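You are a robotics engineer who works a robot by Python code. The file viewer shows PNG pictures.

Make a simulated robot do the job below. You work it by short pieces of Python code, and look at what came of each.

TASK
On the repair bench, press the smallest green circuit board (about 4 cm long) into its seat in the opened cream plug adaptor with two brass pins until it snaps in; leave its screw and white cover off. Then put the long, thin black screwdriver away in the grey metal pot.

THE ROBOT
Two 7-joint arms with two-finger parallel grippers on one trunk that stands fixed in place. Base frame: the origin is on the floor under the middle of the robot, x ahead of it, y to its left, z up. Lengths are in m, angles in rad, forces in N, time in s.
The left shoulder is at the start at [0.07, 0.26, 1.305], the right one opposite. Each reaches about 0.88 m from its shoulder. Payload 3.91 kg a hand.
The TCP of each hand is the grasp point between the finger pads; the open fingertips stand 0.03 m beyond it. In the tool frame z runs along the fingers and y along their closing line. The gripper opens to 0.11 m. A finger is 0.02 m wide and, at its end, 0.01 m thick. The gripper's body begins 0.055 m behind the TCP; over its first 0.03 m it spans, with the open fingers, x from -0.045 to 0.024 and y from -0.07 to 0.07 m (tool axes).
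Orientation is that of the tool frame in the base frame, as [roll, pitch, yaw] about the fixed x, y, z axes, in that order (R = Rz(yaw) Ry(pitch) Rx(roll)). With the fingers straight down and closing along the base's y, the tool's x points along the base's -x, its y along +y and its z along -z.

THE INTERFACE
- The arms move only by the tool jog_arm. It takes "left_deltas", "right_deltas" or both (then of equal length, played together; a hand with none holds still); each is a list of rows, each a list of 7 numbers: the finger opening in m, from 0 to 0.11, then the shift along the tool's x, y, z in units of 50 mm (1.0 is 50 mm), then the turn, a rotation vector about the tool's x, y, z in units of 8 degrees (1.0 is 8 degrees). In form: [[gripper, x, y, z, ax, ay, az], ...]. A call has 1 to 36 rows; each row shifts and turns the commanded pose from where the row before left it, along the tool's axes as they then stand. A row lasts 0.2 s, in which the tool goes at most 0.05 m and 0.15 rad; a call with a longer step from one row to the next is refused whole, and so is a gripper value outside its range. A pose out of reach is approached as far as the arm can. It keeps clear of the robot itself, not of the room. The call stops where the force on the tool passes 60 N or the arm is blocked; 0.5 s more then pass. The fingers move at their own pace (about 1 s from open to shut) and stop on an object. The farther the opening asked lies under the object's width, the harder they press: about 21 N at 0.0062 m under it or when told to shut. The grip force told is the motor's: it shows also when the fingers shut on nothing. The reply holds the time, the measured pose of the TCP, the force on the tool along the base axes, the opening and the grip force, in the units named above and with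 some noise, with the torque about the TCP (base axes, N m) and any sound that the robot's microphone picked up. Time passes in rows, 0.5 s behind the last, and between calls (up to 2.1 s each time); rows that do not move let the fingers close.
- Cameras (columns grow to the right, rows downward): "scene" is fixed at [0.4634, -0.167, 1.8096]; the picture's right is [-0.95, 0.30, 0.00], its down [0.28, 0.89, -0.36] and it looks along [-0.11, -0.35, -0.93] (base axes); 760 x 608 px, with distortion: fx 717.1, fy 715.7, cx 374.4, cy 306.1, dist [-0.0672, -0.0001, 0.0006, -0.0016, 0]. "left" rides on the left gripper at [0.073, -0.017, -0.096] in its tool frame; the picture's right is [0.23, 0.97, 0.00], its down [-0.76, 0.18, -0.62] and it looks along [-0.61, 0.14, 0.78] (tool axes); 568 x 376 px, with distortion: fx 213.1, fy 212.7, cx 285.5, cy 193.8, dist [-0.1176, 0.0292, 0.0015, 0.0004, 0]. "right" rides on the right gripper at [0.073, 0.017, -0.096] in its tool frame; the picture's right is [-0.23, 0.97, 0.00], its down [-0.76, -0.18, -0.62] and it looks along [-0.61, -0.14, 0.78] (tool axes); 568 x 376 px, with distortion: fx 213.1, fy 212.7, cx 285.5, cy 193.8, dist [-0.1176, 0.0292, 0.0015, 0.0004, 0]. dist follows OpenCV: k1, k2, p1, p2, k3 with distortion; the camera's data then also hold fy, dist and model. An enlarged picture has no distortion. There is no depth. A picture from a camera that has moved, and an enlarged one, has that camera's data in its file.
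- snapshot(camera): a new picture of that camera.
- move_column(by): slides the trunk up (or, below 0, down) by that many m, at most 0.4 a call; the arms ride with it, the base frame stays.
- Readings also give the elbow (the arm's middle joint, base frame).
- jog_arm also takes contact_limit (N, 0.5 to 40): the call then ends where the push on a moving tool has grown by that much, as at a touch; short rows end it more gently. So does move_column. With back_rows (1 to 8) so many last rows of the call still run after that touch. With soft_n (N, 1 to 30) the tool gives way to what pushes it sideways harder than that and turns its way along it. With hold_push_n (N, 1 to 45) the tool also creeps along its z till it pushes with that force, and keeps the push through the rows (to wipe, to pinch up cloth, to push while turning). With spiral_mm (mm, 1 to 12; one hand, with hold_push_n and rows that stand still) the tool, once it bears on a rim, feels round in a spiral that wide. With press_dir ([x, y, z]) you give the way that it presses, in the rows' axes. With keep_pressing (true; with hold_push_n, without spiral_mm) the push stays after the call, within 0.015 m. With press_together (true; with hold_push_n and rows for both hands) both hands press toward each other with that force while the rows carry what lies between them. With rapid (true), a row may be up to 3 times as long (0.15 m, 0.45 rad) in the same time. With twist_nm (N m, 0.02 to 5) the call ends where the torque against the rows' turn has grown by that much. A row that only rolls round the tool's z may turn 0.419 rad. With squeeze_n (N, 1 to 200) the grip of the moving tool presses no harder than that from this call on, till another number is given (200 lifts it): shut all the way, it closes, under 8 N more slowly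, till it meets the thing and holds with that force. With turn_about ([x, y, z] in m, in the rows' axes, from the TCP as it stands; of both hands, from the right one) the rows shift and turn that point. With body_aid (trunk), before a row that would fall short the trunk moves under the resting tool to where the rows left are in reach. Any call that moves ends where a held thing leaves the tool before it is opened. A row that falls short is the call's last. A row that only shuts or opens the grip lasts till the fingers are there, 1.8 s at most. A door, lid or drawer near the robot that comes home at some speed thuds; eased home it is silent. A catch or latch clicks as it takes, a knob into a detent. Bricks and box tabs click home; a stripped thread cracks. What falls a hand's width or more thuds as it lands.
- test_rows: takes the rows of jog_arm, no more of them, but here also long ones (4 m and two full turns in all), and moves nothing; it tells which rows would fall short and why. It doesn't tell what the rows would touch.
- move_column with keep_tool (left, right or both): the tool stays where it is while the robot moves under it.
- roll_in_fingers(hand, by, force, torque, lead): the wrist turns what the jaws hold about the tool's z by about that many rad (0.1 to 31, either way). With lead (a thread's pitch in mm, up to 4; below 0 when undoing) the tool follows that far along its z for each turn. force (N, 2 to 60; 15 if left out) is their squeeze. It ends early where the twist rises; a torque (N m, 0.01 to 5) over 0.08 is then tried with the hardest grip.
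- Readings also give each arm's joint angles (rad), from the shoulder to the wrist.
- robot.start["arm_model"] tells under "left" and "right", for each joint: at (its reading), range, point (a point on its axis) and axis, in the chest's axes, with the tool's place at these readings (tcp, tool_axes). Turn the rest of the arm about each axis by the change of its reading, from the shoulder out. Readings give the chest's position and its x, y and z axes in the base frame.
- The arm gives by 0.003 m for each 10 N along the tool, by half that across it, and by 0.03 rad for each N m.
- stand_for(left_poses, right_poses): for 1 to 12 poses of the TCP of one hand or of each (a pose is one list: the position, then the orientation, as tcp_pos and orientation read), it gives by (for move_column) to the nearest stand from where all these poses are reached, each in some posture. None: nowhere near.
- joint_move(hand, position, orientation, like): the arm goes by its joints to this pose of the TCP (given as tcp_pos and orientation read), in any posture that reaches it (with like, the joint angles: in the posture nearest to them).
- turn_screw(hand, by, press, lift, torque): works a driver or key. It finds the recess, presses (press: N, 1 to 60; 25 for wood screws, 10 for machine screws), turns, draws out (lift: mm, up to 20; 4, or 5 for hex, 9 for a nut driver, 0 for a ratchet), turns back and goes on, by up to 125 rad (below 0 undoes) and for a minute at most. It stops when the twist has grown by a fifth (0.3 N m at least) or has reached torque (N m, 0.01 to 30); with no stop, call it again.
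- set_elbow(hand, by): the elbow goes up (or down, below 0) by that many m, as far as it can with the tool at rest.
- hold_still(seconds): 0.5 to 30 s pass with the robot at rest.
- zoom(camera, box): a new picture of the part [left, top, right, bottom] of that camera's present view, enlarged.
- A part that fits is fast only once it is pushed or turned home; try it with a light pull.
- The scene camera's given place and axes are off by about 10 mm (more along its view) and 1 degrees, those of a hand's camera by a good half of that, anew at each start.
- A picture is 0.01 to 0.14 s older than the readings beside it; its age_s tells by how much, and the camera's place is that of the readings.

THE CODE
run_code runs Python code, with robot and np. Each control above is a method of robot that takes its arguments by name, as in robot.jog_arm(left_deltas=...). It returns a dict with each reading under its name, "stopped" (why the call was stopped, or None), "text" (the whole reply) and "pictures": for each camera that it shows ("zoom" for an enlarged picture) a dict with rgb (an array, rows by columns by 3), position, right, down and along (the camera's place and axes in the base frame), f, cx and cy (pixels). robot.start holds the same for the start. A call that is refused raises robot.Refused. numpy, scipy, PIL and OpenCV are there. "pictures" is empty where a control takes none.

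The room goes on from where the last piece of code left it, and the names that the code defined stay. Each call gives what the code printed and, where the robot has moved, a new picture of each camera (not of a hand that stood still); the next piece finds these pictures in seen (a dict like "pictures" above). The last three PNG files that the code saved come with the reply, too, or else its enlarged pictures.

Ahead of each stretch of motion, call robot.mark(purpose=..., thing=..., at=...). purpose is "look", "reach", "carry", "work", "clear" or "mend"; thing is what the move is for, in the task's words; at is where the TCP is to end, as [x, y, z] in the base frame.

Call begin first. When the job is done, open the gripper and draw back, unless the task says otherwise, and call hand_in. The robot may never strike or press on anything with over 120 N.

Request:
begin()

```text
The code runs in /workdir/runs/start0.
t: 0.0
left_tcp_pos: [0.4561, -0.0249, 1.0831]
left_orientation: [3.139, 0.0, -3.14]
left_wrist_force: [0.6, -0.8, 0.2]
left_ft_torque: [0.03, 0.04, 0.01]
left_width: 0.1099
left_gripper_force: 0.1
left_joint angles: [1.976, -0.096, -1.977, 1.723, -1.07, 0.333, -2.892]
left_elbow: [0.4184, 0.1955, 1.4388]
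right_tcp_pos: [0.4387, -0.4557, 1.076]
right_orientation: [-3.141, 0.0, 3.139]
right_wrist_force: [0.4, -0.1, -0.2]
right_ft_torque: [0.02, 0.03, 0.0]
right_width: 0.1101
right_gripper_force: 0.1
right_joint angles: [-0.752, 2.232, 0.401, 2.0, -0.963, 0.241, 2.452]
right_elbow: [0.2565, -0.5531, 1.4612]
trunk travel left (down, up): [-0.815, 0.125]
chest position: [0.0002, -0.0013, 1.304]
chest axes: [[1.0, -0.0004, -0.0002], [0.0004, 1.0, 0.0002], [0.0002, -0.0002, 1.0]]
at 0 s; pictures: scene, right, left
```

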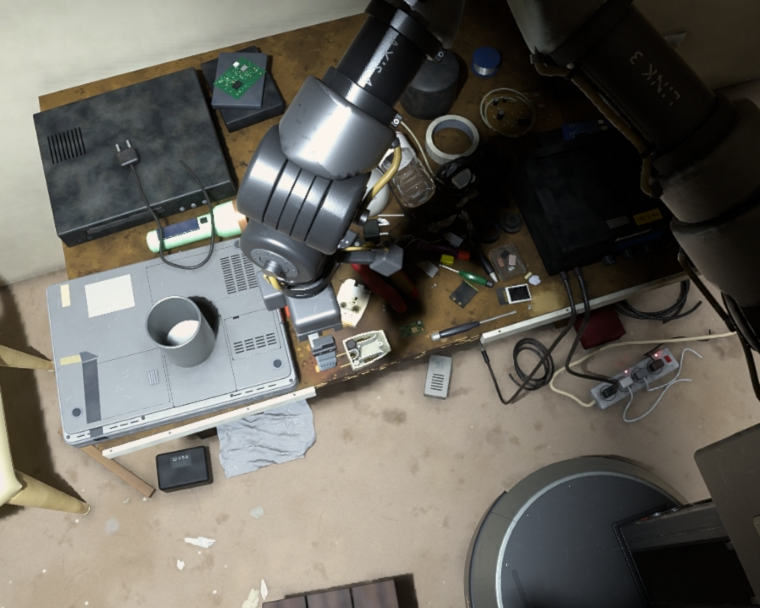

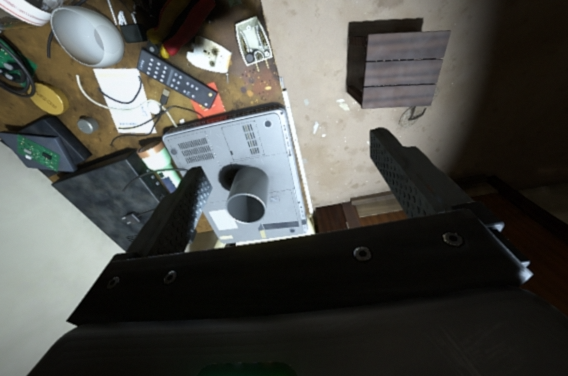

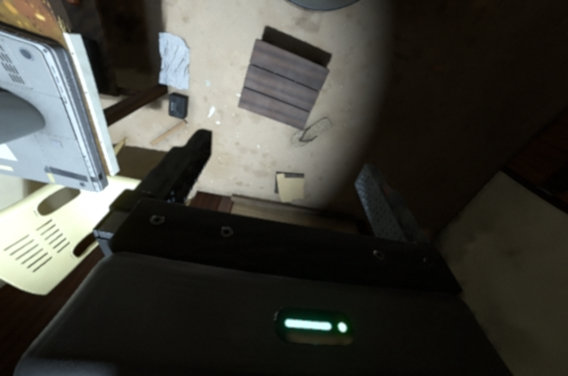

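```python
print(robot.start.keys())
for k,v in robot.start['pictures'].items():
    print(k, {a:(b if a!='rgb' else b.shape) for a,b in v.items()})
print(robot.start['arm_model'])
r=robot.zoom(camera='scene',box=[320,270,460,382])
r=robot.zoom(camera='scene',box=[400,240,560,368])
r=robot.zoom(camera='right',box=[180,0,310,90])
```

```text
dict_keys(['stopped', 'text', 't', 'left_tcp_pos', 'left_orientation', 'left_wrist_force', 'left_ft_torque', 'left_width', 'left_gripper_force', 'left_joint angles', 'left_elbow', 'right_tcp_pos', 'right_orientation', 'right_wrist_force', 'right_ft_torque', 'right_width', 'right_gripper_force', 'right_joint angles', 'right_elbow', 'trunk travel left (down, up)', 'chest position', 'chest axes', 'pictures', 'arm_model'])
scene {'position': array([ 0.4634, -0.167 ,  1.8096]), 'right': array([-0.9543,  0.299 ,  0.    ]), 'down': array([ 0.2786,  0.8892, -0.3631]), 'along': array([-0.1085, -0.3465, -0.9318]), 'f': 717.1, 'cx': 374.4, 'cy': 306.1, 'fy': 715.7, 'dist': array([-0.0672, -0.0001,  0.0006, -0.0016,  0.    ]), 'model': 'radial', 'age_s': 0.033, 'rgb': (608, 760, 3)}
right {'position': array([ 0.367 , -0.437 ,  1.1719]), 'right': array([ 2.280e-01,  9.737e-01, -9.000e-04]), 'down': array([ 0.7604, -0.1774,  0.6248]), 'along': array([ 0.6081, -0.1431, -0.7808]), 'f': 213.1, 'cx': 285.5, 'cy': 193.8, 'fy': 212.7, 'dist': array([-0.1176,  0.0292,  0.0015,  0.0004,  0.    ]), 'model': 'radial', 'age_s': 0.032, 'rgb': (376, 568, 3)}
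left {'position': array([ 0.3842, -0.041 ,  1.1771]), 'right': array([-2.260e-01,  9.741e-01,  3.000e-04]), 'down': array([0.7623, 0.1766, 0.6227]), 'along': array([ 0.6065,  0.1409, -0.7825]), 'f': 213.1, 'cx': 285.5, 'cy': 193.8, 'fy': 212.7, 'dist': array([-0.1176,  0.0292,  0.0015,  0.0004,  0.    ]), 'model': 'radial', 'age_s': 0.041, 'rgb': (376, 568, 3)}
{'left': {'at': [1.97624, -0.09669, -1.97816, 1.72264, -1.07006, 0.33423, -2.89201], 'range': [[-1.15192, 2.96706], [-0.40143, 2.56563], [-2.56563, 2.56563], [0.03491, 2.51327], [-1.46608, 1.46608], [-2.00713, 2.00713], [-3.00197, 3.00197]], 'point': [[0.0698, 0.1881, 0.0], [0.0698, 0.2605, 0.0], [0.1736, 0.2495, 0.0446], [0.4182, 0.1956, 0.1363], [0.4316, -0.0179, 0.0412], [0.4563, -0.0242, -0.0321], [0.4563, -0.0242, -0.0871]], 'axis': [[0.0, -1.0, 0.0002], [-0.3945, 0.0002, 0.9189], [-0.9146, 0.0964, -0.3927], [0.3974, 0.3941, -0.8287], [-0.9154, 0.2336, -0.3279], [0.2472, 0.969, 0.0], [0.0002, -0.0001, 1.0]], 'slides': [False, False, False, False, False, False, False], 'tcp': [0.4562, -0.0242, -0.2221], 'tool_axes': [[-1.0, 0.0002, 0.0002], [0.0002, 1.0, 0.0001], [-0.0002, 0.0001, -1.0]]}, 'right': {'at': [-0.75206, 2.23175, 0.40073, 2.00032, -0.96325, 0.2412, 2.45254], 'range': [[-1.15192, 2.96706], [-0.40143, 2.56563], [-2.56563, 2.56563], [0.03491, 2.51327], [-1.46608, 1.46608], [-2.00713, 2.00713], [-3.00197, 3.00197]], 'point': [[0.0698, -0.1875, 0.0001], [0.0698, -0.2598, 0.0001], [0.1174, -0.3494, 0.0511], [0.2558, -0.5511, 0.1574], [0.4248, -0.4434, 0.0362], [0.4391, -0.4553, -0.0391], [0.4392, -0.4553, -0.0941]], 'axis': [[0.0, -1.0, 0.0002], [-0.7304, 0.0002, 0.683], [0.4193, -0.7893, 0.4486], [0.2115, 0.5654, 0.7972], [0.7489, -0.6179, 0.2396], [0.6364, 0.7714, 0.0001], [0.0007, -0.0004, -1.0]], 'slides':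 [False, False, False, False, False, False, False], 'tcp': [0.4393, -0.4553, -0.2291], 'tool_axes': [[-1.0, 0.0007, -0.0007], [0.0007, 1.0, -0.0004], [0.0007, -0.0004, -1.0]]}}
at 0 s; pictures: 002_zoom.png, 003_zoom.png, 004_zoom.png
```

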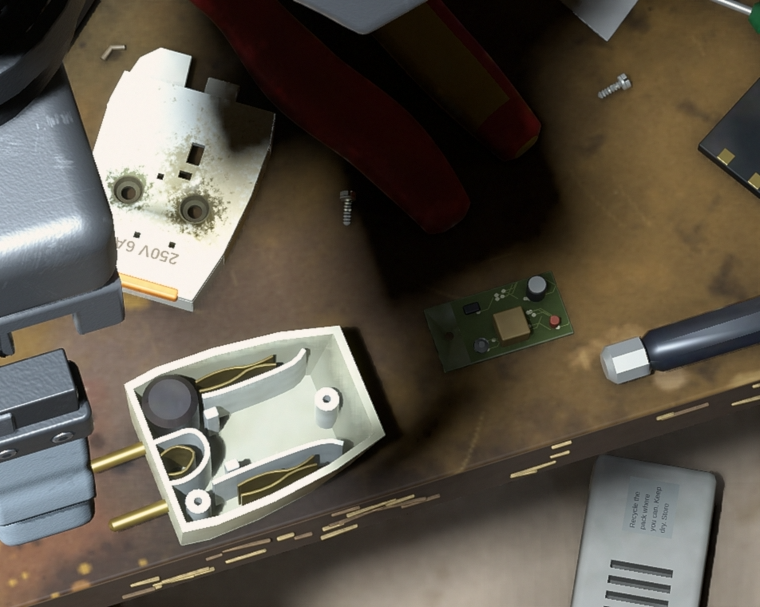

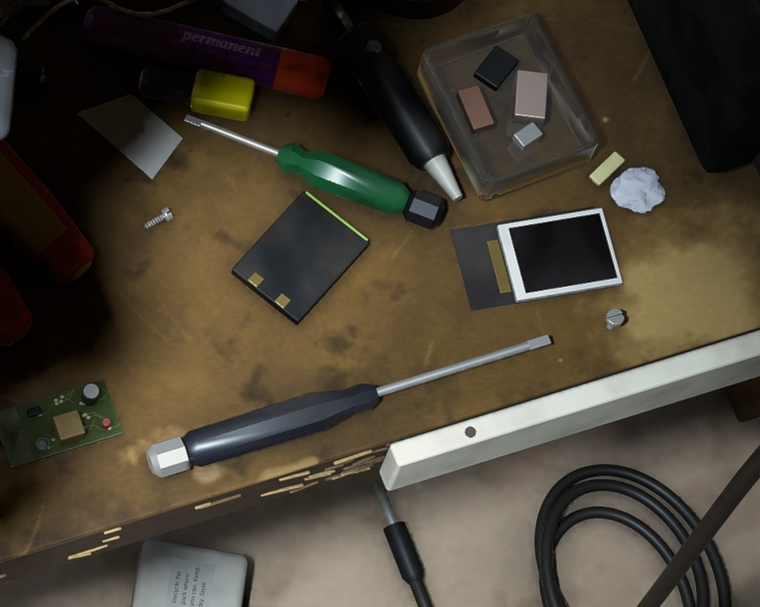

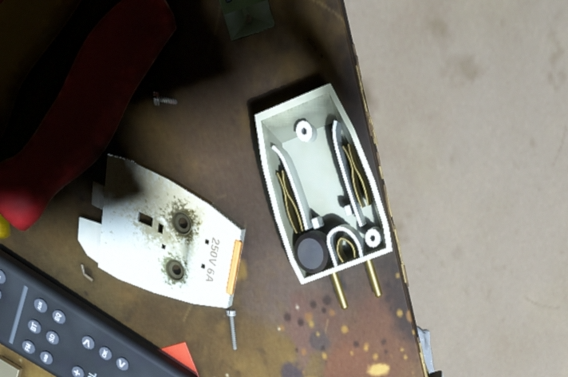

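```python
import cv2
from PIL import Image
from scipy.spatial.transform import Rotation as Rot
def Z(cam,box):
    return robot.zoom(camera=cam,box=box)['pictures']['zoom']
def info(p): return {a:(b if a!='rgb' else b.shape) for a,b in p.items()}
def ray(p,uv):
    uv=np.array(uv,float).reshape(-1,1,2)
    K=np.array([[p['f'],0,p['cx']],[0,p.get('fy',p['f']),p['cy']],[0,0,1]])
    d=p.get('dist',None)
    d=np.zeros(5) if d is None else np.array(d,float)
    n=cv2.undistortPoints(uv,K,d).reshape(-1,2)
    v=n[:,:1]*p['right']+n[:,1:]*p['down']+p['along']
    v/=np.linalg.norm(v,axis=1,keepdims=True)
    return v.squeeze()
def atz(p,uv,z):
    v=np.atleast_2d(ray(p,uv)); o=np.array(p['position'])
    return (o+v*((z-o[2])/v[:,2:3])).squeeze()
def tri(obs):
    A=np.zeros((3,3));b=np.zeros(3)
    for p,uv in obs:
        v=ray(p,uv);M=np.eye(3)-np.outer(v,v);A+=M;b+=M@p['position']
    x=np.linalg.solve(A,b)
    return x,[round(float(np.linalg.norm(np.cross(x-p['position'],ray(p,uv)))),4) for p,uv in obs]
def proj(p,X):
    X=np.atleast_2d(X)-p['position']
    c=np.stack([X@p['right'],X@p['down'],X@p['along']],1)
    K=np.array([[p['f'],0,p['cx']],[0,p.get('fy',p['f']),p['cy']],[0,0,1]])
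    d=p.get('dist',None); d=np.zeros(5) if d is None else np.array(d,float)
    return cv2.projectPoints(c,np.zeros(3),np.zeros(3),K,d)[0].reshape(-1,2).squeeze()
def save(p,name,g=1.0,s=1):
    a=p['rgb'] if isinstance(p,dict) else p
    a=(255*(a/255.)**g).astype(np.uint8)
    im=Image.fromarray(a)
    if s!=1: im=im.resize((int(im.width*s),int(im.height*s)),Image.BICUBIC)
    im.save(name)
np.set_printoptions(precision=4,suppress=True)
sA=Z('scene',[332,320,402,376]); sB=Z('scene',[387,309,437,349]); rA=Z('right',[220,12,290,76])
print(info(sA),info(sB),info(rA))
save(sA,'a.png',0.8);save(sB,'b.png',0.6);save(rA,'c.png',1,2)
```

```text
{'position': array([ 0.4634, -0.167 ,  1.8096]), 'right': array([-0.9543,  0.299 ,  0.    ]), 'down': array([ 0.2786,  0.8892, -0.3631]), 'along': array([-0.1085, -0.3465, -0.9318]), 'f': 7743.6, 'cx': 459.7, 'cy': -150.4, 'age_s': 0.033, 'rgb': (607, 760, 3)} {'position': array([ 0.4634, -0.167 ,  1.8096]), 'right': array([-0.9543,  0.299 ,  0.    ]), 'down': array([ 0.2786,  0.8892, -0.3631]), 'along': array([-0.1085, -0.3465, -0.9318]), 'f': 10792.1, 'cx': -185.9, 'cy': -42.3, 'age_s': 0.033, 'rgb': (607, 760, 3)} {'position': array([ 0.367 , -0.437 ,  1.1719]), 'right': array([ 0.228 ,  0.9737, -0.0009]), 'down': array([ 0.7604, -0.1774,  0.6248]), 'along': array([ 0.6081, -0.1431, -0.7808]), 'f': 1026.7, 'cx': 446.2, 'cy': 967.7, 'age_s': 0.032, 'rgb': (377, 568, 3)}
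at 0 s; pictures: a.png, b.png, c.png
```

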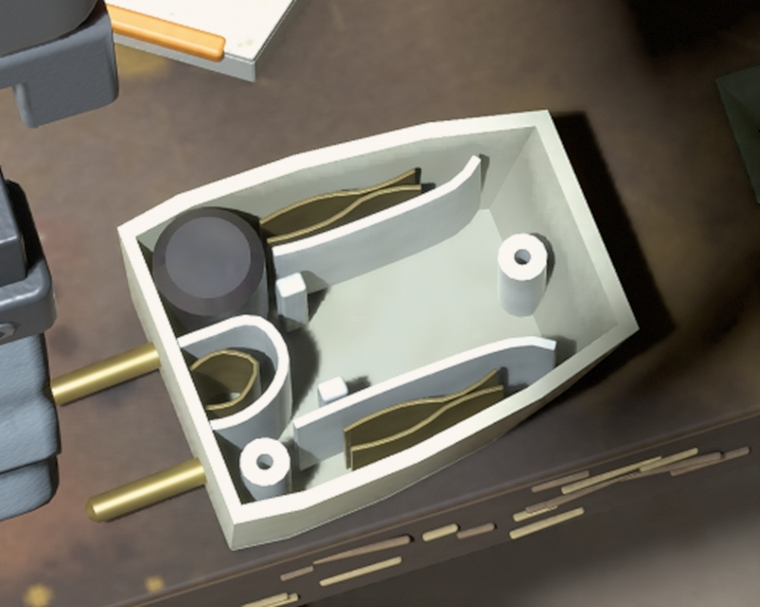

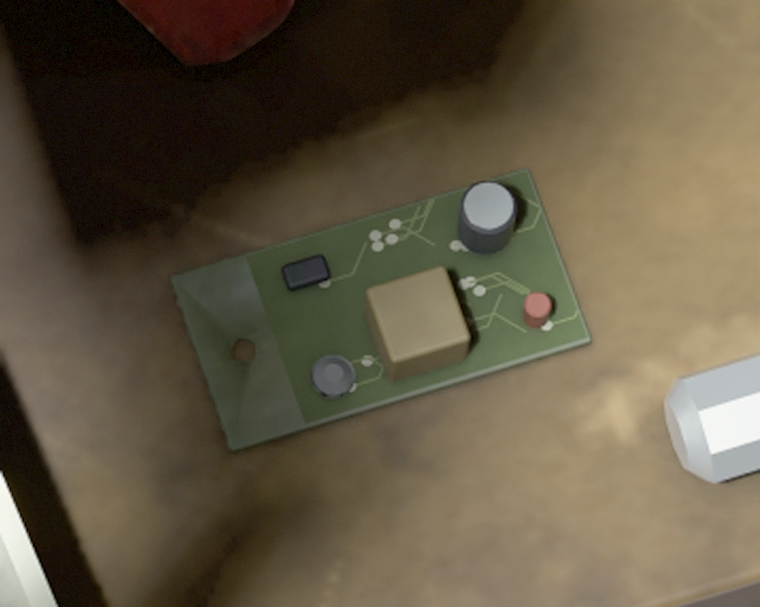

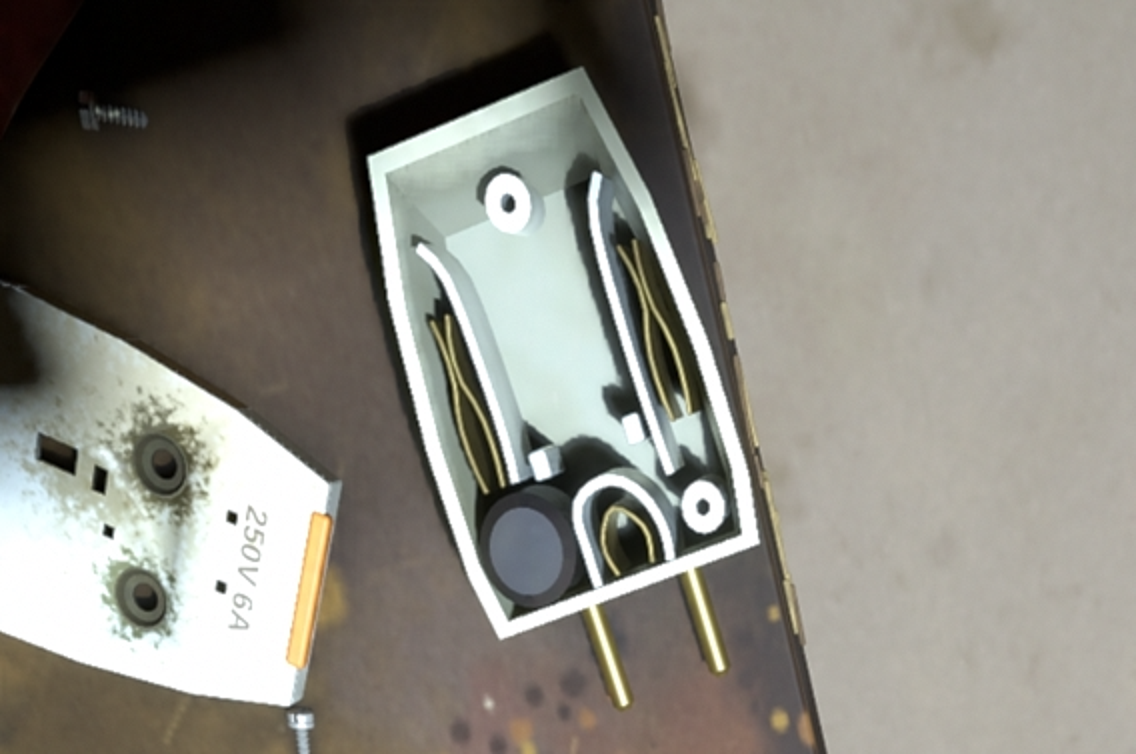

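```python
ps={'A':(549,111),'B':(638,327),'C':(236,521),'D':(118,229),'boss':(522,257),'boss2':(265,461),'pad1':(291,285),'pad2':(333,389),'cap':(206,259),'pin2':(92,511)}
pr={'A':(368,157),'B':(583,68),'C':(759,543),'D':(501,637),'boss':(508,203),'boss2':(703,507),'pad1':(541,464),'pad2':(633,429),'cap':(526,550),'pin2':(721,670)}
P={}
for k in ps:
    P[k],e=tri([(sA,ps[k]),(rA,(np.array(pr[k])-0.5)/2)]);print(k,P[k],e)
for a,b in ['AB','BC','CD','DA']: print(a,b,np.linalg.norm(P[a]-P[b]))
print(robot.start['text'])
rB=Z('right',[205,0,265,30]); print(info(rB)); save(rB,'b.png',0.6,2)
sP=Z('scene',[130,280,240,380]); save(sP,'a.png')
rP=Z('right',[205,150,290,235]); save(rP,'c.png',1,2)
```

```text
A [ 0.3383 -0.5098  0.773 ] [0.0043, 0.0043]
B [ 0.3363 -0.4756  0.774 ] [0.0042, 0.0042]
C [ 0.3975 -0.469   0.7556] [0.0043, 0.0043]
D [ 0.4009 -0.519   0.7429] [0.0044, 0.0044]
boss [ 0.3474 -0.4932  0.7628] [0.0044, 0.0044]
boss2 [ 0.3908 -0.4769  0.7531] [0.0044, 0.0044]
pad1 [ 0.3792 -0.5023  0.7487] [0.0045, 0.0045]
pad2 [ 0.3782 -0.4852  0.7507] [0.0044, 0.0044]
cap [ 0.3899 -0.5092  0.7488] [0.0047, 0.0047]
pin2 [ 0.4159 -0.4831  0.7317] [0.0043, 0.0043]
A B 0.03434189796272715
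B C 0.06427021165837153
C D 0.051781591677730665
D A 0.07006284051590747
t: 0.0
left_tcp_pos: [0.4561, -0.0249, 1.0831]
left_orientation: [3.139, 0.0, -3.14]
left_wrist_force: [0.6, -0.8, 0.2]
left_ft_torque: [0.03, 0.04, 0.01]
left_width: 0.1099
left_gripper_force: 0.1
left_joint angles: [1.976, -0.096, -1.977, 1.723, -1.07, 0.333, -2.892]
left_elbow: [0.4184, 0.1955, 1.4388]
right_tcp_pos: [0.4387, -0.4557, 1.076]
right_orientation: [-3.141, 0.0, 3.139]
right_wrist_force: [0.4, -0.1, -0.2]
right_ft_torque: [0.02, 0.03, 0.0]
right_width: 0.1101
right_gripper_force: 0.1
right_joint angles: [-0.752, 2.232, 0.401, 2.0, -0.963, 0.241, 2.452]
right_elbow: [0.2565, -0.5531, 1.4612]
trunk travel left (down, up): [-0.815, 0.125]
chest position: [0.0002, -0.0013, 1.304]
chest axes: [[1.0, -0.0004, -0.0002], [0.0004, 1.0, 0.0002], [0.0002, -0.0002, 1.0]]
{'position': array([ 0.367 , -0.437 ,  1.1719]), 'right': array([ 0.228 ,  0.9737, -0.0009]), 'down': array([ 0.7604, -0.1774,  0.6248]), 'along': array([ 0.6081, -0.1431, -0.7808]), 'f': 1786.6, 'cx': 753.5, 'cy': 1838.2, 'age_s': 0.032, 'rgb': (377, 568, 3)}
at 0 s; pictures: b.png, a.png, c.png
```

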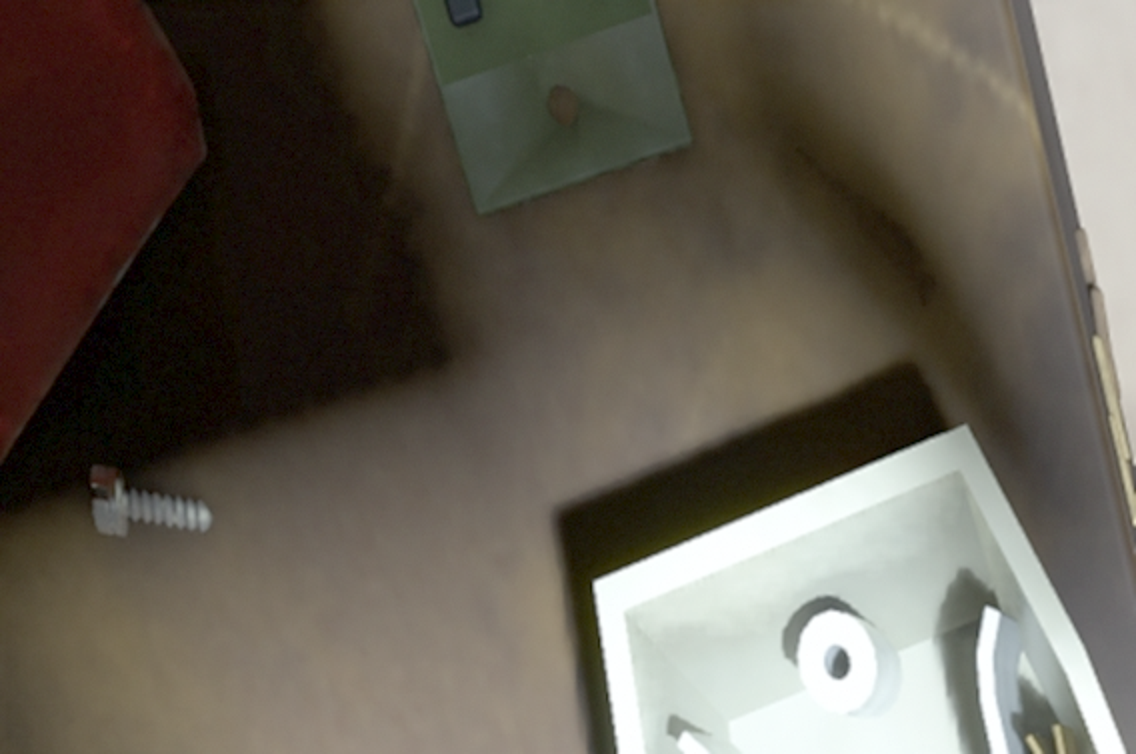

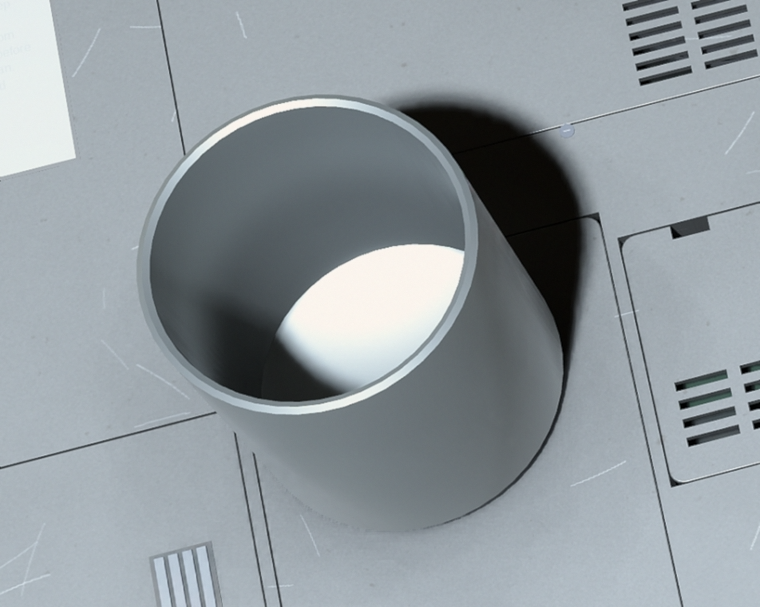

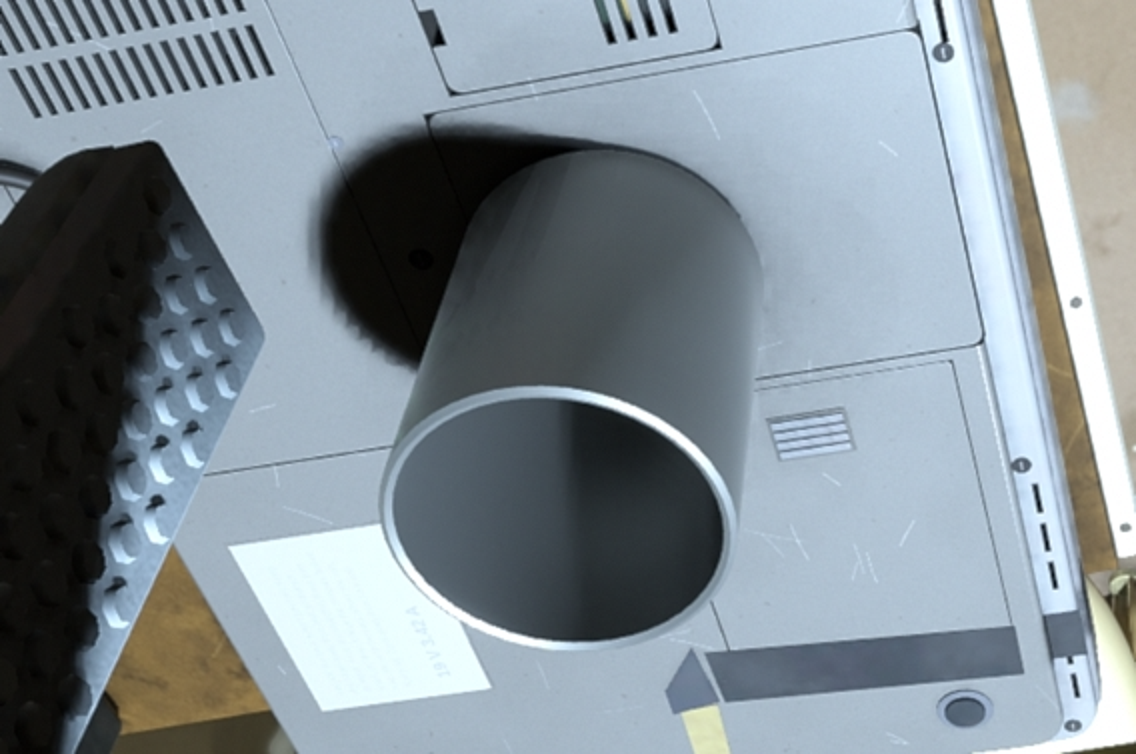

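```python
fL=Z('right',[125,155,235,255]); fR=Z('right',[355,115,485,220]); sF=Z('scene',[260,270,360,380])
print(info(fL),info(fR),info(sF))
save(fL,'a.png',0.5,2);save(fR,'b.png',0.5,2);save(sF,'c.png',0.8,1.5)
```

```text
{'position': array([ 0.367 , -0.437 ,  1.1719]), 'right': array([ 0.228 ,  0.9737, -0.0009]), 'down': array([ 0.7604, -0.1774,  0.6248]), 'along': array([ 0.6081, -0.1431, -0.7808]), 'f': 744.5, 'cx': 674.8, 'cy': 146.7, 'age_s': 0.032, 'rgb': (377, 568, 3)} {'position': array([ 0.367 , -0.437 ,  1.1719]), 'right': array([ 0.228 ,  0.9737, -0.0009]), 'down': array([ 0.7604, -0.1774,  0.6248]), 'along': array([ 0.6081, -0.1431, -0.7808]), 'f': 686.6, 'cx': -187.3, 'cy': 284.7, 'age_s': 0.032, 'rgb': (377, 568, 3)} {'position': array([ 0.4634, -0.167 ,  1.8096]), 'right': array([-0.9543,  0.299 ,  0.    ]), 'down': array([ 0.2786,  0.8892, -0.3631]), 'along': array([-0.1085, -0.3465, -0.9318]), 'f': 3940.3, 'cx': 734.4, 'cy': 199.0, 'age_s': 0.033, 'rgb': (607, 760, 3)}
at 0 s; pictures: a.png, b.png, c.png
```

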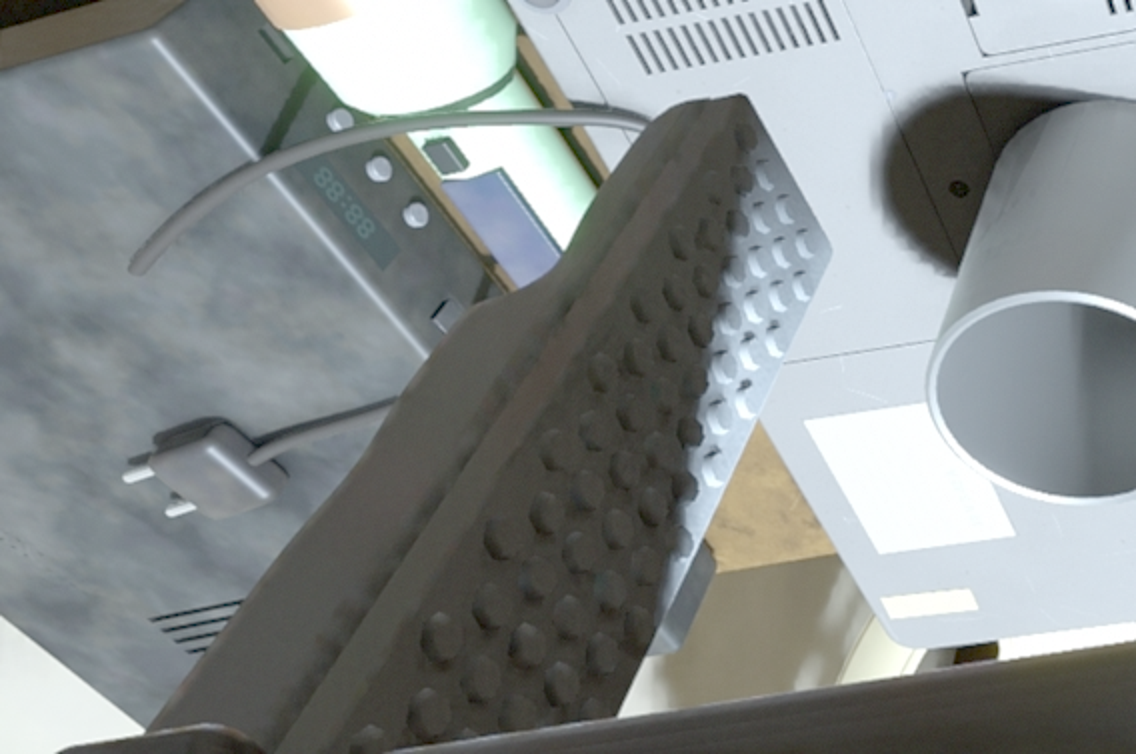

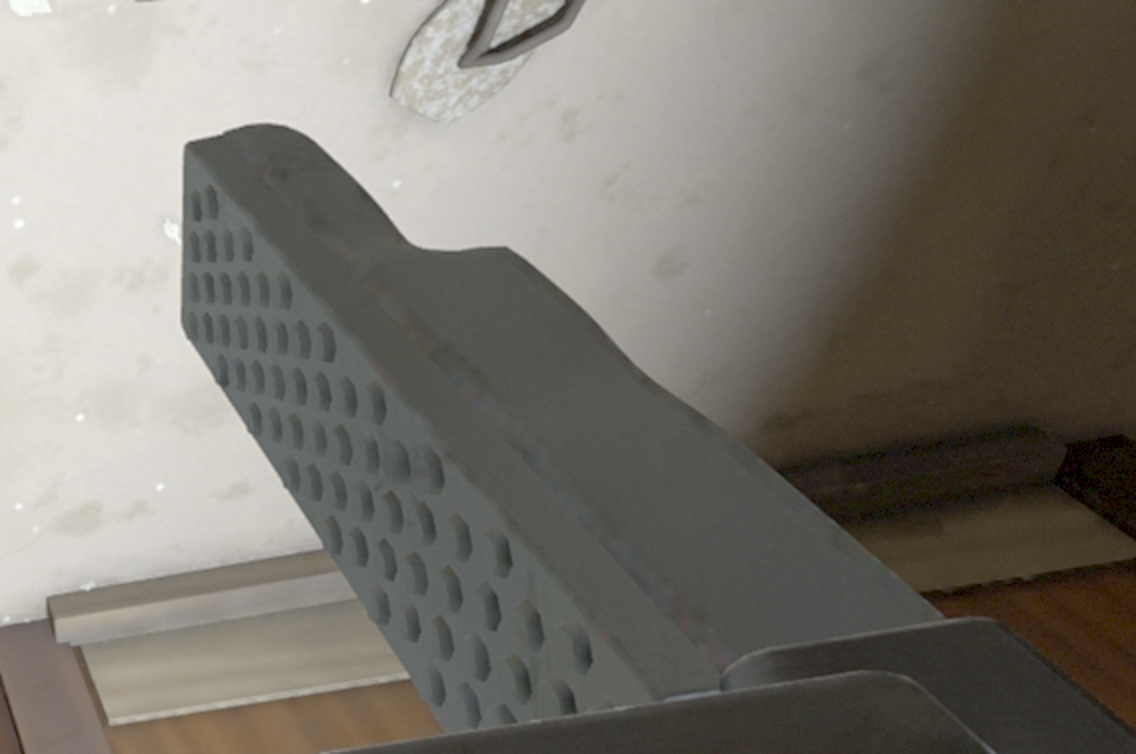

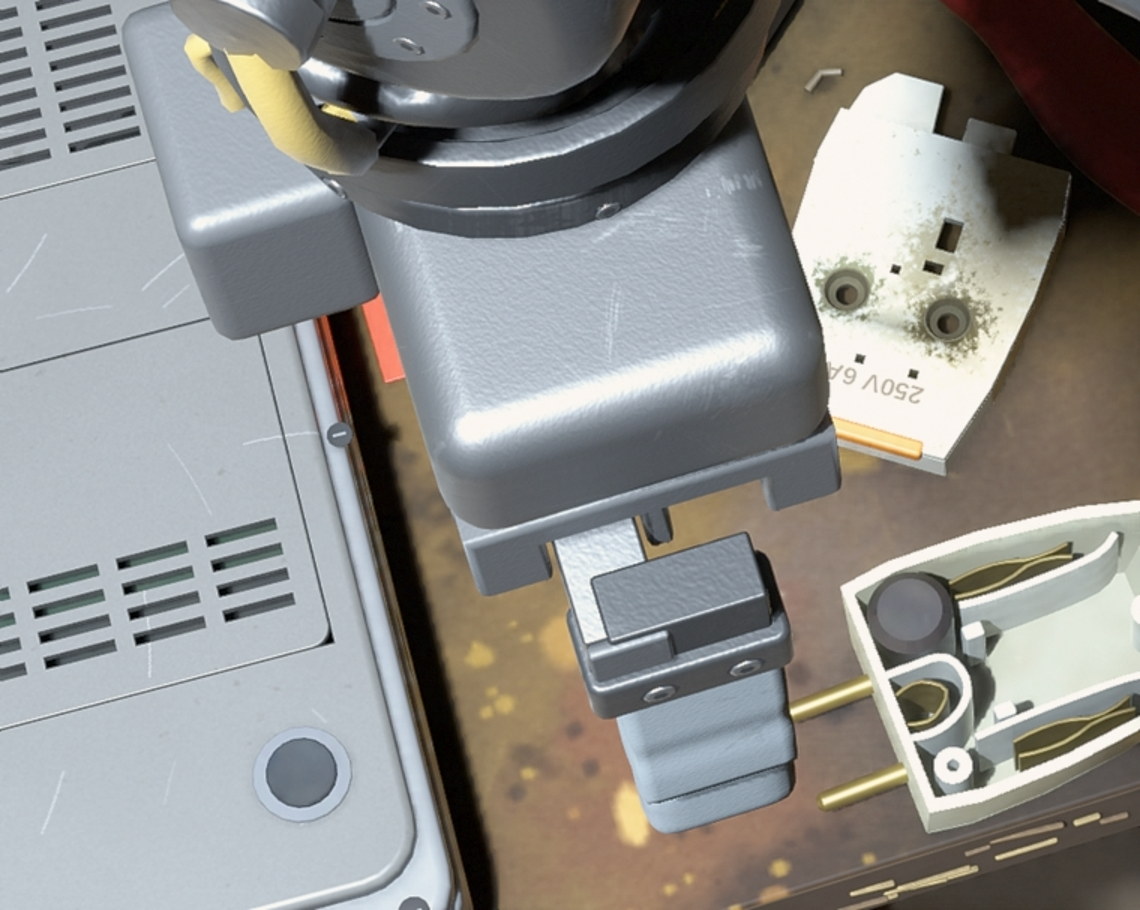

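```python
def RT(o): return Rot.from_euler('xyz',o).as_matrix()
s0=robot.start
T0=np.array(s0['right_tcp_pos']);R0=RT(s0['right_orientation'])
print(R0.T@(fL['position']-T0), R0.T@fL['right'],R0.T@fL['down'],R0.T@fL['along'])
pl=s0['pictures']['left'];Tl=np.array(s0['left_tcp_pos']);Rl=RT(s0['left_orientation'])
print(Rl.T@(pl['position']-Tl), Rl.T@pl['right'],Rl.T@pl['down'],Rl.T@pl['along'])
for p,y in((fL,-.055),(fR,.055)):
    for x in (.01,-.01):
        print(proj(p,T0+R0@[x,y,.03])*2+.5)
for p,uv in ((fL,(745,93)),(fL,(832,248)),(fR,(186,143)),(fR,(183,325))):
    print(R0.T@(atz(p,(np.array(uv)-.5)/2,T0[2]-.03)-T0))
for i in range(4):
    r=robot.snapshot(camera='right'); print(r.keys() if i==0 else '',r['text'], r['pictures']['right']['position'], r['pictures']['right']['right'])
s1=Z('scene',[30,230,320,460]); r1=Z('right',[140,90,330,250]); l1=Z('left',[0,10,200,210])
save(s1,'a.png',1,1.5);save(r1,'b.png',1,2);save(l1,'c.png',1,2)
```

```text
[ 0.0717  0.0185 -0.0959] [-0.2255  0.9743  0.0003] [-0.7609 -0.1758 -0.6247] [-0.6085 -0.1411  0.7809]
[ 0.0719 -0.0157 -0.094 ] [0.2244 0.9745 0.0022] [-0.7626  0.177  -0.6222] [-0.6067  0.1379  0.7829]
[763.6325 102.8998]
[851.0656 260.5939]
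[146.5154 169.7361]
[145.5138 350.033 ]
[ 0.0114 -0.0563  0.03  ]
[-0.008  -0.0563  0.03  ]
[0.0119 0.0586 0.03  ]
[-0.0078  0.0587  0.03  ]
dict_keys(['stopped', 'text', 'taken', 'pictures']) taken [ 0.367  -0.437   1.1719] [ 0.228   0.9737 -0.0009]
 taken [ 0.367  -0.437   1.1719] [ 0.228   0.9737 -0.0009]
 taken [ 0.367  -0.437   1.1719] [ 0.228   0.9737 -0.0009]
 taken [ 0.367  -0.437   1.1719] [ 0.228   0.9737 -0.0009]
at 0 s; pictures: a.png, b.png, c.png
```

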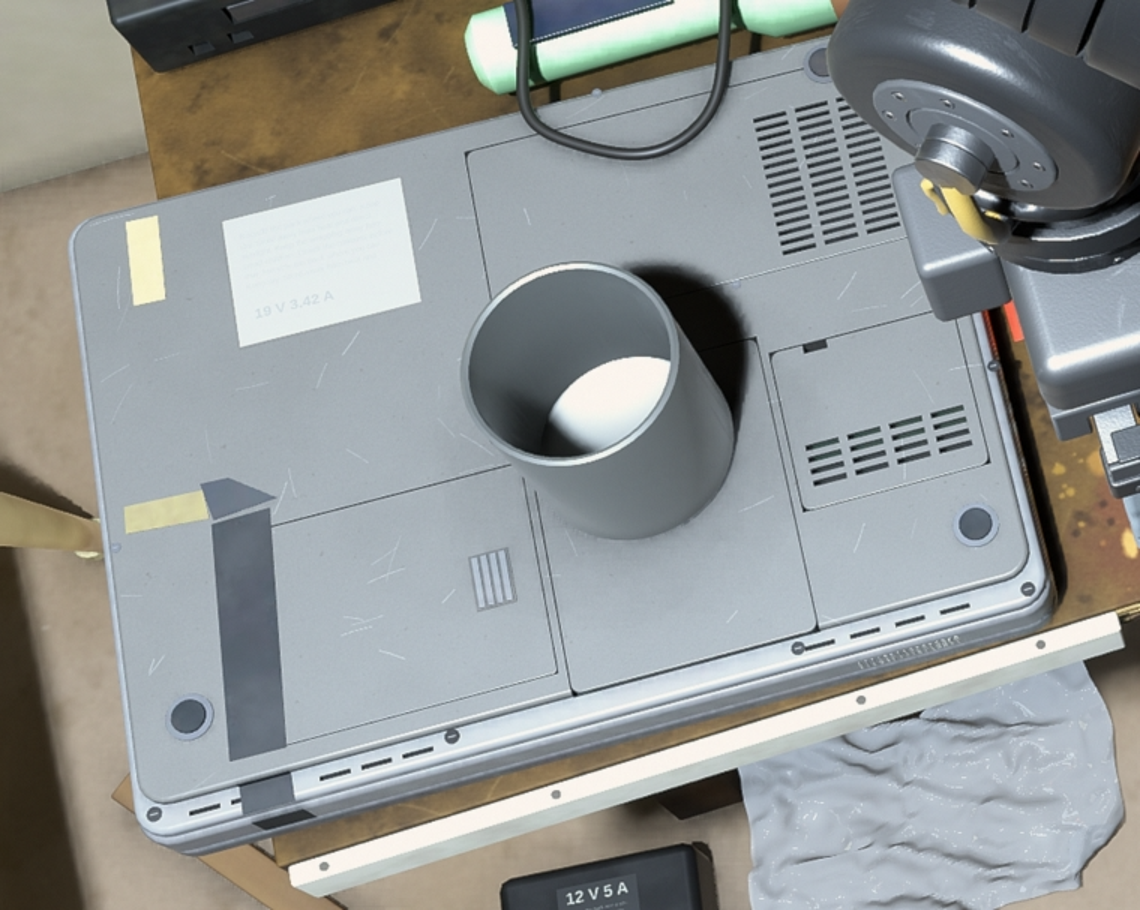

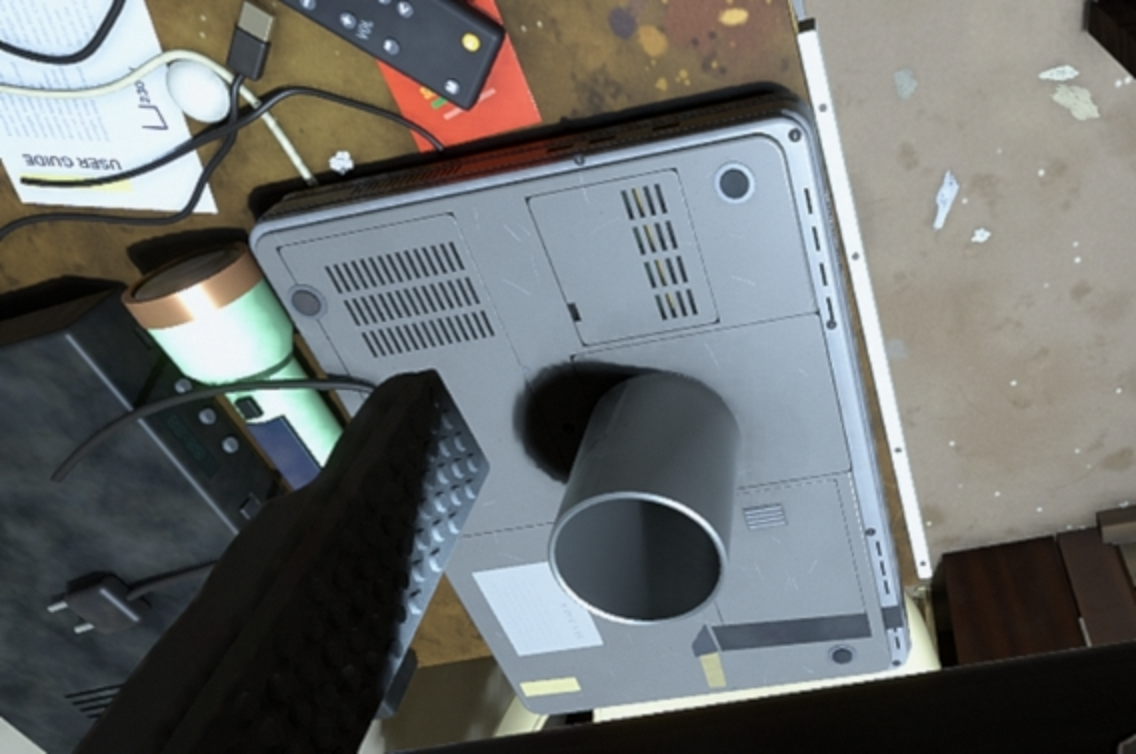

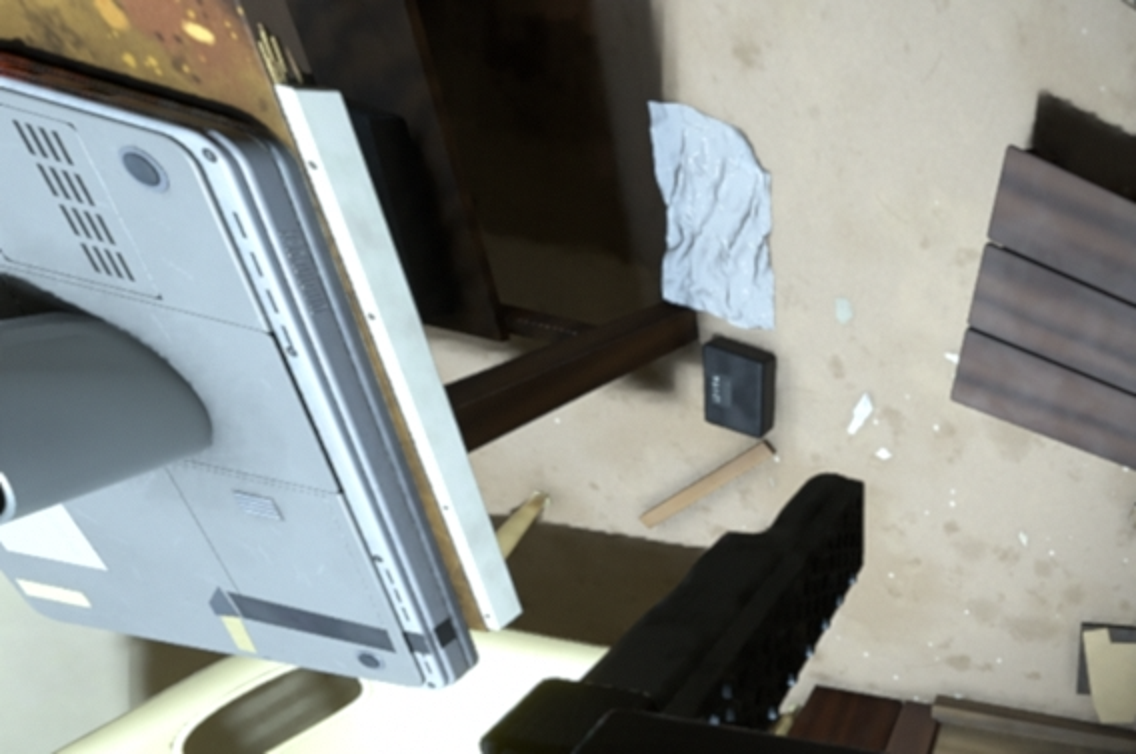

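```python
from scipy.optimize import least_squares
def camR(p):
    M=np.stack([p['right'],p['down'],p['along']],1);u,_,vt=np.linalg.svd(M);return u@vt
def corr(p,e):
    q=dict(p);M=camR(p);q['position']=p['position']+M@e[:3];M=M@Rot.from_rotvec(e[3:6]).as_matrix()
    q['right'],q['down'],q['along']=M.T;return q
def U(uv,s): return (np.array(uv,float)+.5)/s-.5
OBS=[]
def add(cam,p,s,d):
    for k,uv in d.items():
        v=camR(p).T@ray(p,U(uv,s))
        OBS.append((cam,p,k,v,max(0.7/p['f'],0.0002)))
add('scene',s1,1.5,dict(f1=(975,524),f2=(188,716),sc1=(1028,589),sc2=(798,649),sc3=(452,736),sc4=(154,815),d1=(1040,644),d2=(861,700),d3=(556,794),d4=(324,866),h=(804,511),lab=(240,347)))
add('right',r1,2,dict(f1=(734,182),f2=(840,655),sc1=(794,134),sc2=(831,324),sc3=(869,531),sc4=(895,663),d1=(822,107),d2=(855,257),d3=(898,450),d4=(922,564),h=(718,321),lab=(603,646),chip=(981,235)))
add('left',l1,2,dict(f1=(141,167),f2=(369,661),sc1=(208,155),sc2=(292,352),sc3=(377,558),sc4=(430,684),d1=(313,165),d2=(371,316),d3=(446,508),d4=(488,615),h=(160,298),lab=(106,570),chip=(883,454)))
add('scene',s0['pictures']['scene'],1,dict(chip=(180,564)))
add('scene',sA,1,ps);add('right',rA,2,pr)
add('scene',sB,1,dict(b0=(172,277),b3=(231,447),hole=(244,349)))
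add('right',rB,2,dict(b0=(480,215),b3=(691,145),hole=(563,105)))
add('right',fL,2,dict(FL0=(745,93),FL1=(832,248)));add('right',fR,2,dict(FR0=(186,143),FR1=(183,325)))
# nominal mount
CAMT=np.array([0.0726,0.0168,-0.0958])
a=np.arctan2(0.228,0.9737); 
CAMR=np.stack([[-0.2262,0.9741,0],[-0.7607,-0.1766,-0.6247],[-0.6085,-0.1413,0.7809]],1);u,_,vt=np.linalg.svd(CAMR);CAMR=u@vt
def toolpose(p):
    R=camR(p)@CAMR.T; return p['position']-R@CAMT,R
Tt,Rt=toolpose(fL);print(Tt)
KNOWN={'FL0':(Tt+Rt@[.01,-.056,.03],.001),'FL1':(Tt+Rt@[-.01,-.056,.03],.001),'FR0':(Tt+Rt@[.01,.056,.03],.001),'FR1':(Tt+Rt@[-.01,.056,.03],.001)}
LEVEL=[(['f1','f2'],.0005),(['sc1','sc2','sc3','sc4'],.0005),(['d1','d2','d3','d4'],.0005),(['A','B','C','D'],.0002),(['b0','b3','hole'],.0002),(['h','lab'],.001)]
CAMS=['scene','right','left']
def BA(verbose=True):
    names=sorted({o[2] for o in OBS});idx={n:i for i,n in enumerate(names)}
    X0=[]
    for n in names:
        if n in KNOWN: X0.append(KNOWN[n][0]);continue
        o=[o for o in OBS if o[2]==n][-1];v=camR(o[1])@o[3];z=0 if n=='chip' else .77
        X0.append(o[1]['position']+v*(z-o[1]['position'][2])/v[2])
    Ms=np.array([camR(o[1]) for o in OBS]);Ps=np.array([o[1]['position'] for o in OBS]);ci=np.array([CAMS.index(o[0]) for o in OBS]);pi=np.array([idx[o[2]] for o in OBS]);V=np.array([o[3] for o in OBS]);S=np.array([o[4] for o in OBS])
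    def f(x):
        E=x[:18].reshape(3,6);X=x[18:].reshape(-1,3)
        c=np.einsum('nji,nj->ni',Ms,X[pi]-Ps)-E[ci,:3]
        c=np.einsum('nji,nj->ni',Rot.from_rotvec(E[:,3:]).as_matrix()[ci],c);c/=np.linalg.norm(c,axis=1,keepdims=True)
        r=[((c-V)/S[:,None]).ravel(),E[0]/[.007,.007,.012,.012,.012,.012],E[1]/([.004]*3+[.007]*3),E[2]/([.004]*3+[.007]*3)]
        for n,(x0,s) in KNOWN.items(): r.append((X[idx[n]]-x0)/s)
        for g,s in LEVEL:
            z=X[[idx[n] for n in g if n in idx],2];r.append((z-z.mean())/s)
        r.append([X[idx['chip'],2]/.002])
        return np.concatenate(r)
    s=least_squares(f,np.r_[np.zeros(18),np.ravel(X0)],loss='soft_l1',f_scale=2,x_scale=0.001)
    E=dict(zip(CAMS,s.x[:18].reshape(3,6)));X=dict(zip(names,s.x[18:].reshape(-1,3)))
    sd=np.sqrt(np.diag(np.linalg.pinv(s.jac.T@s.jac)))
    if verbose:
        print('cost',s.cost,E);rr=np.linalg.norm(s.fun[:3*len(OBS)].reshape(-1,3),axis=1)
        for n in names: print(n,X[n],sd[18+3*idx[n]:21+3*idx[n]],rr[pi==idx[n]].round(1))
    return E,X
E,X=BA()
```

```text
[ 0.4396 -0.454   1.0761]
cost 14.409842980444736 {'scene': array([ 0.0038,  0.0008, -0.008 , -0.0027,  0.0043,  0.005 ]), 'right': array([ 0.0014,  0.0031,  0.0057,  0.0129, -0.0025, -0.0019]), 'left': array([-0.0007,  0.0044, -0.0092, -0.0054, -0.008 , -0.0061])}
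A [ 0.3324 -0.5134  0.7447] [0.0014 0.0015 0.0041] [0.7 1. ]
B [ 0.3303 -0.4777  0.7447] [0.0014 0.0015 0.0041] [0.3 0.4]
C [ 0.3946 -0.4676  0.7447] [0.0014 0.0014 0.0041] [0.6 0.8]
D [ 0.3978 -0.5151  0.7447] [0.0014 0.0015 0.0041] [0.5 0.6]
FL0 [ 0.4299 -0.5099  1.0463] [0.0007 0.0008 0.0009] [0.1]
FL1 [ 0.449  -0.51    1.0459] [0.0007 0.0008 0.0009] [0.1]
FR0 [ 0.4299 -0.3982  1.0461] [0.0007 0.0007 0.0009] [0.]
FR1 [ 0.4492 -0.3981  1.0458] [0.0007 0.0007 0.0009] [0.1]
b0 [ 0.3039 -0.5188  0.7194] [0.0016 0.0017 0.0045] [0.4 0.3]
b3 [ 0.304  -0.4984  0.7194] [0.0016 0.0017 0.0045] [0.5 0.4]
boss [ 0.3423 -0.4952  0.7378] [0.0014 0.0016 0.0047] [0.3 0.3]
boss2 [ 0.3878 -0.4755  0.7427] [0.0014 0.0015 0.0042] [0.1 0.1]
cap [ 0.3868 -0.507   0.7437] [0.0014 0.0015 0.0044] [0.5 0.7]
chip [ 0.8914 -0.3364  0.0001] [0.0048 0.0054 0.002 ] [0.8 0.6 0.4]
d1 [ 0.4945 -0.4626  0.7176] [0.0017 0.0016 0.0036] [0.3 0.7 0.3]
d2 [ 0.5697 -0.4623  0.7177] [0.0021 0.0017 0.0036] [0.1 0.3 0.2]
d3 [ 0.6947 -0.4622  0.7177] [0.0028 0.002  0.0036] [0.3 0.5 0.3]
d4 [ 0.7878 -0.4621  0.7177] [0.0035 0.0023 0.0036] [0.1 0.6 0.7]
f1 [ 0.5047 -0.5054  0.7616] [0.0017 0.0015 0.0036] [0.5 0.8 0.4]
f2 [ 0.8145 -0.5235  0.7616] [0.0037 0.0023 0.0036] [0.1 0.3 0.3]
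h [ 0.5681 -0.5313  0.7621] [0.0021 0.0016 0.0038] [0.2 0.4 0.3]
hole [ 0.299  -0.5086  0.7194] [0.0016 0.0017 0.0045] [0.2 0.1]
lab [ 0.7698 -0.6683  0.7627] [0.0035 0.0027 0.0039] [0.3 1.2 0.4]
pad1 [ 0.3759 -0.5012  0.7382] [0.0014 0.0016 0.0045] [0.1 0.1]
pad2 [ 0.3748 -0.4845  0.7374] [0.0014 0.0015 0.0044] [0.2 0.2]
pin2 [ 0.4129 -0.4808  0.726 ] [0.0015 0.0015 0.0041] [0. 0.]
sc1 [ 0.4919 -0.4747  0.7572] [0.0016 0.0014 0.0035] [0.2 0.6 0.6]
sc2 [ 0.5843 -0.4788  0.7572] [0.0021 0.0016 0.0035] [0.1 0.1 0.2]
sc3 [ 0.7199 -0.486   0.7571] [0.003  0.002  0.0035] [0.1 0.2 0.1]
sc4 [ 0.8345 -0.4906  0.7572] [0.0038 0.0024 0.0035] [0.3 0.5 0.7]
at 0 s; pictures: none, as the robot has not moved
```

```python
from scipy.spatial.transform import Slerp
from scipy.interpolate import CubicSpline
def Rdown(yaw): return RT([np.pi,0,yaw])
cur={'T':Tt.copy(),'R':Rt.copy(),'w':0.11}
def rows_from(poses,T=None,R=None):
    T=cur['T'] if T is None else T;R=cur['R'] if R is None else R;rows=[]
    for (T2,R2,w) in poses:
        rows.append([float(w),*map(float,R.T@(T2-T)/.05),*map(float,Rot.from_matrix(R.T@R2).as_rotvec()/np.radians(8))]);T,R=T2,R2
    return rows
def prof(n,ramp=.3):
    t=(np.arange(n)+.5)/n;v=np.minimum(1,np.minimum(t,1-t)/ramp) if ramp else np.ones(n);return np.cumsum(v)/v.sum()
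def line(T2,R2=None,w=None,n=8,ramp=.3):
    T2=np.array(T2,float);R2=cur['R'] if R2 is None else R2;w=cur['w'] if w is None else w
    rv=Rot.from_matrix(R2@cur['R'].T).as_rotvec()
    return [(cur['T']+s*(T2-cur['T']),Rot.from_rotvec(s*rv).as_matrix()@cur['R'],cur['w']+s*(w-cur['w'])) for s in prof(n,ramp)]
def play(poses,**kw):
    r=robot.jog_arm(right_deltas=rows_from(poses),**kw)
    cur.update(T=poses[-1][0].copy(),R=poses[-1][1].copy(),w=poses[-1][2])
    print('\n'.join(l for l in r['text'].split('\n') if not l.startswith('left')))
    p=robot.snapshot(camera='right')['pictures']['right'];T,R=toolpose(p)
    print('cmd',cur['T'],'cam-derived',T,'rot err',Rot.from_matrix(R@cur['R'].T).as_rotvec())
    return r
# test the whole job's poses first
test=[(np.array([.28,-.506,.752]),Rdown(np.pi),.03),(np.array([.30,-.50,.82]),Rdown(1.5*np.pi),.03),(np.array([.36,-.494,.80]),Rdown(0),.03),(np.array([.36,-.494,.772]),Rdown(0),.03)]
print(robot.test_rows(right_deltas=rows_from(test))['text'])
robot.mark(purpose='reach',thing='smallest green circuit board',at=[0.28,-0.506,0.752])
r=play(line([.31,-.496,.86],Rdown(np.pi),.06,n=9))
```

```text
right hand would fall short: row 1, 2, 3, 4 (row 1: joint 1 at its end (1 is at the shoulder); short by 0.153 m and 0.0 rad; another posture of the arm reaches the last pose; with body_aid the robot looks for a place from which the rows are in reach)
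t: 2.2
right_tcp_pos: [0.3195, -0.4952, 0.8784]
right_orientation: [-3.138, 0.0, 3.139]
right_wrist_force: [-0.3, 0.0, -0.5]
right_ft_torque: [0.0, 0.02, 0.04]
right_width: 0.0621
right_gripper_force: 0.0
right_joint angles: [-1.164, 2.206, -0.016, 2.039, -0.318, -0.215, 2.313]
right_elbow: [0.2885, -0.5696, 1.3674]
right hand out of reach, approached as far as the arm can: row 8 (row 8: joint 1 at its end (1 is at the shoulder); short by 0.012 m and 0.0 rad)
right joints allow a turn about the tool's z of: [0.698, -5.236]
trunk travel left (down, up): [-0.815, 0.125]
chest position: [-0.0003, -0.0013, 1.3064]
chest axes: [[1.0, 0.0, 0.0005], [0.0, 1.0, 0.0003], [-0.0005, -0.0003, 1.0]]
cmd [ 0.31  -0.496  0.86 ] cam-derived [ 0.3188 -0.4938  0.8794] rot err [-0.004  -0.0013 -0.0013]
at 2 s; pictures: scene, right
```

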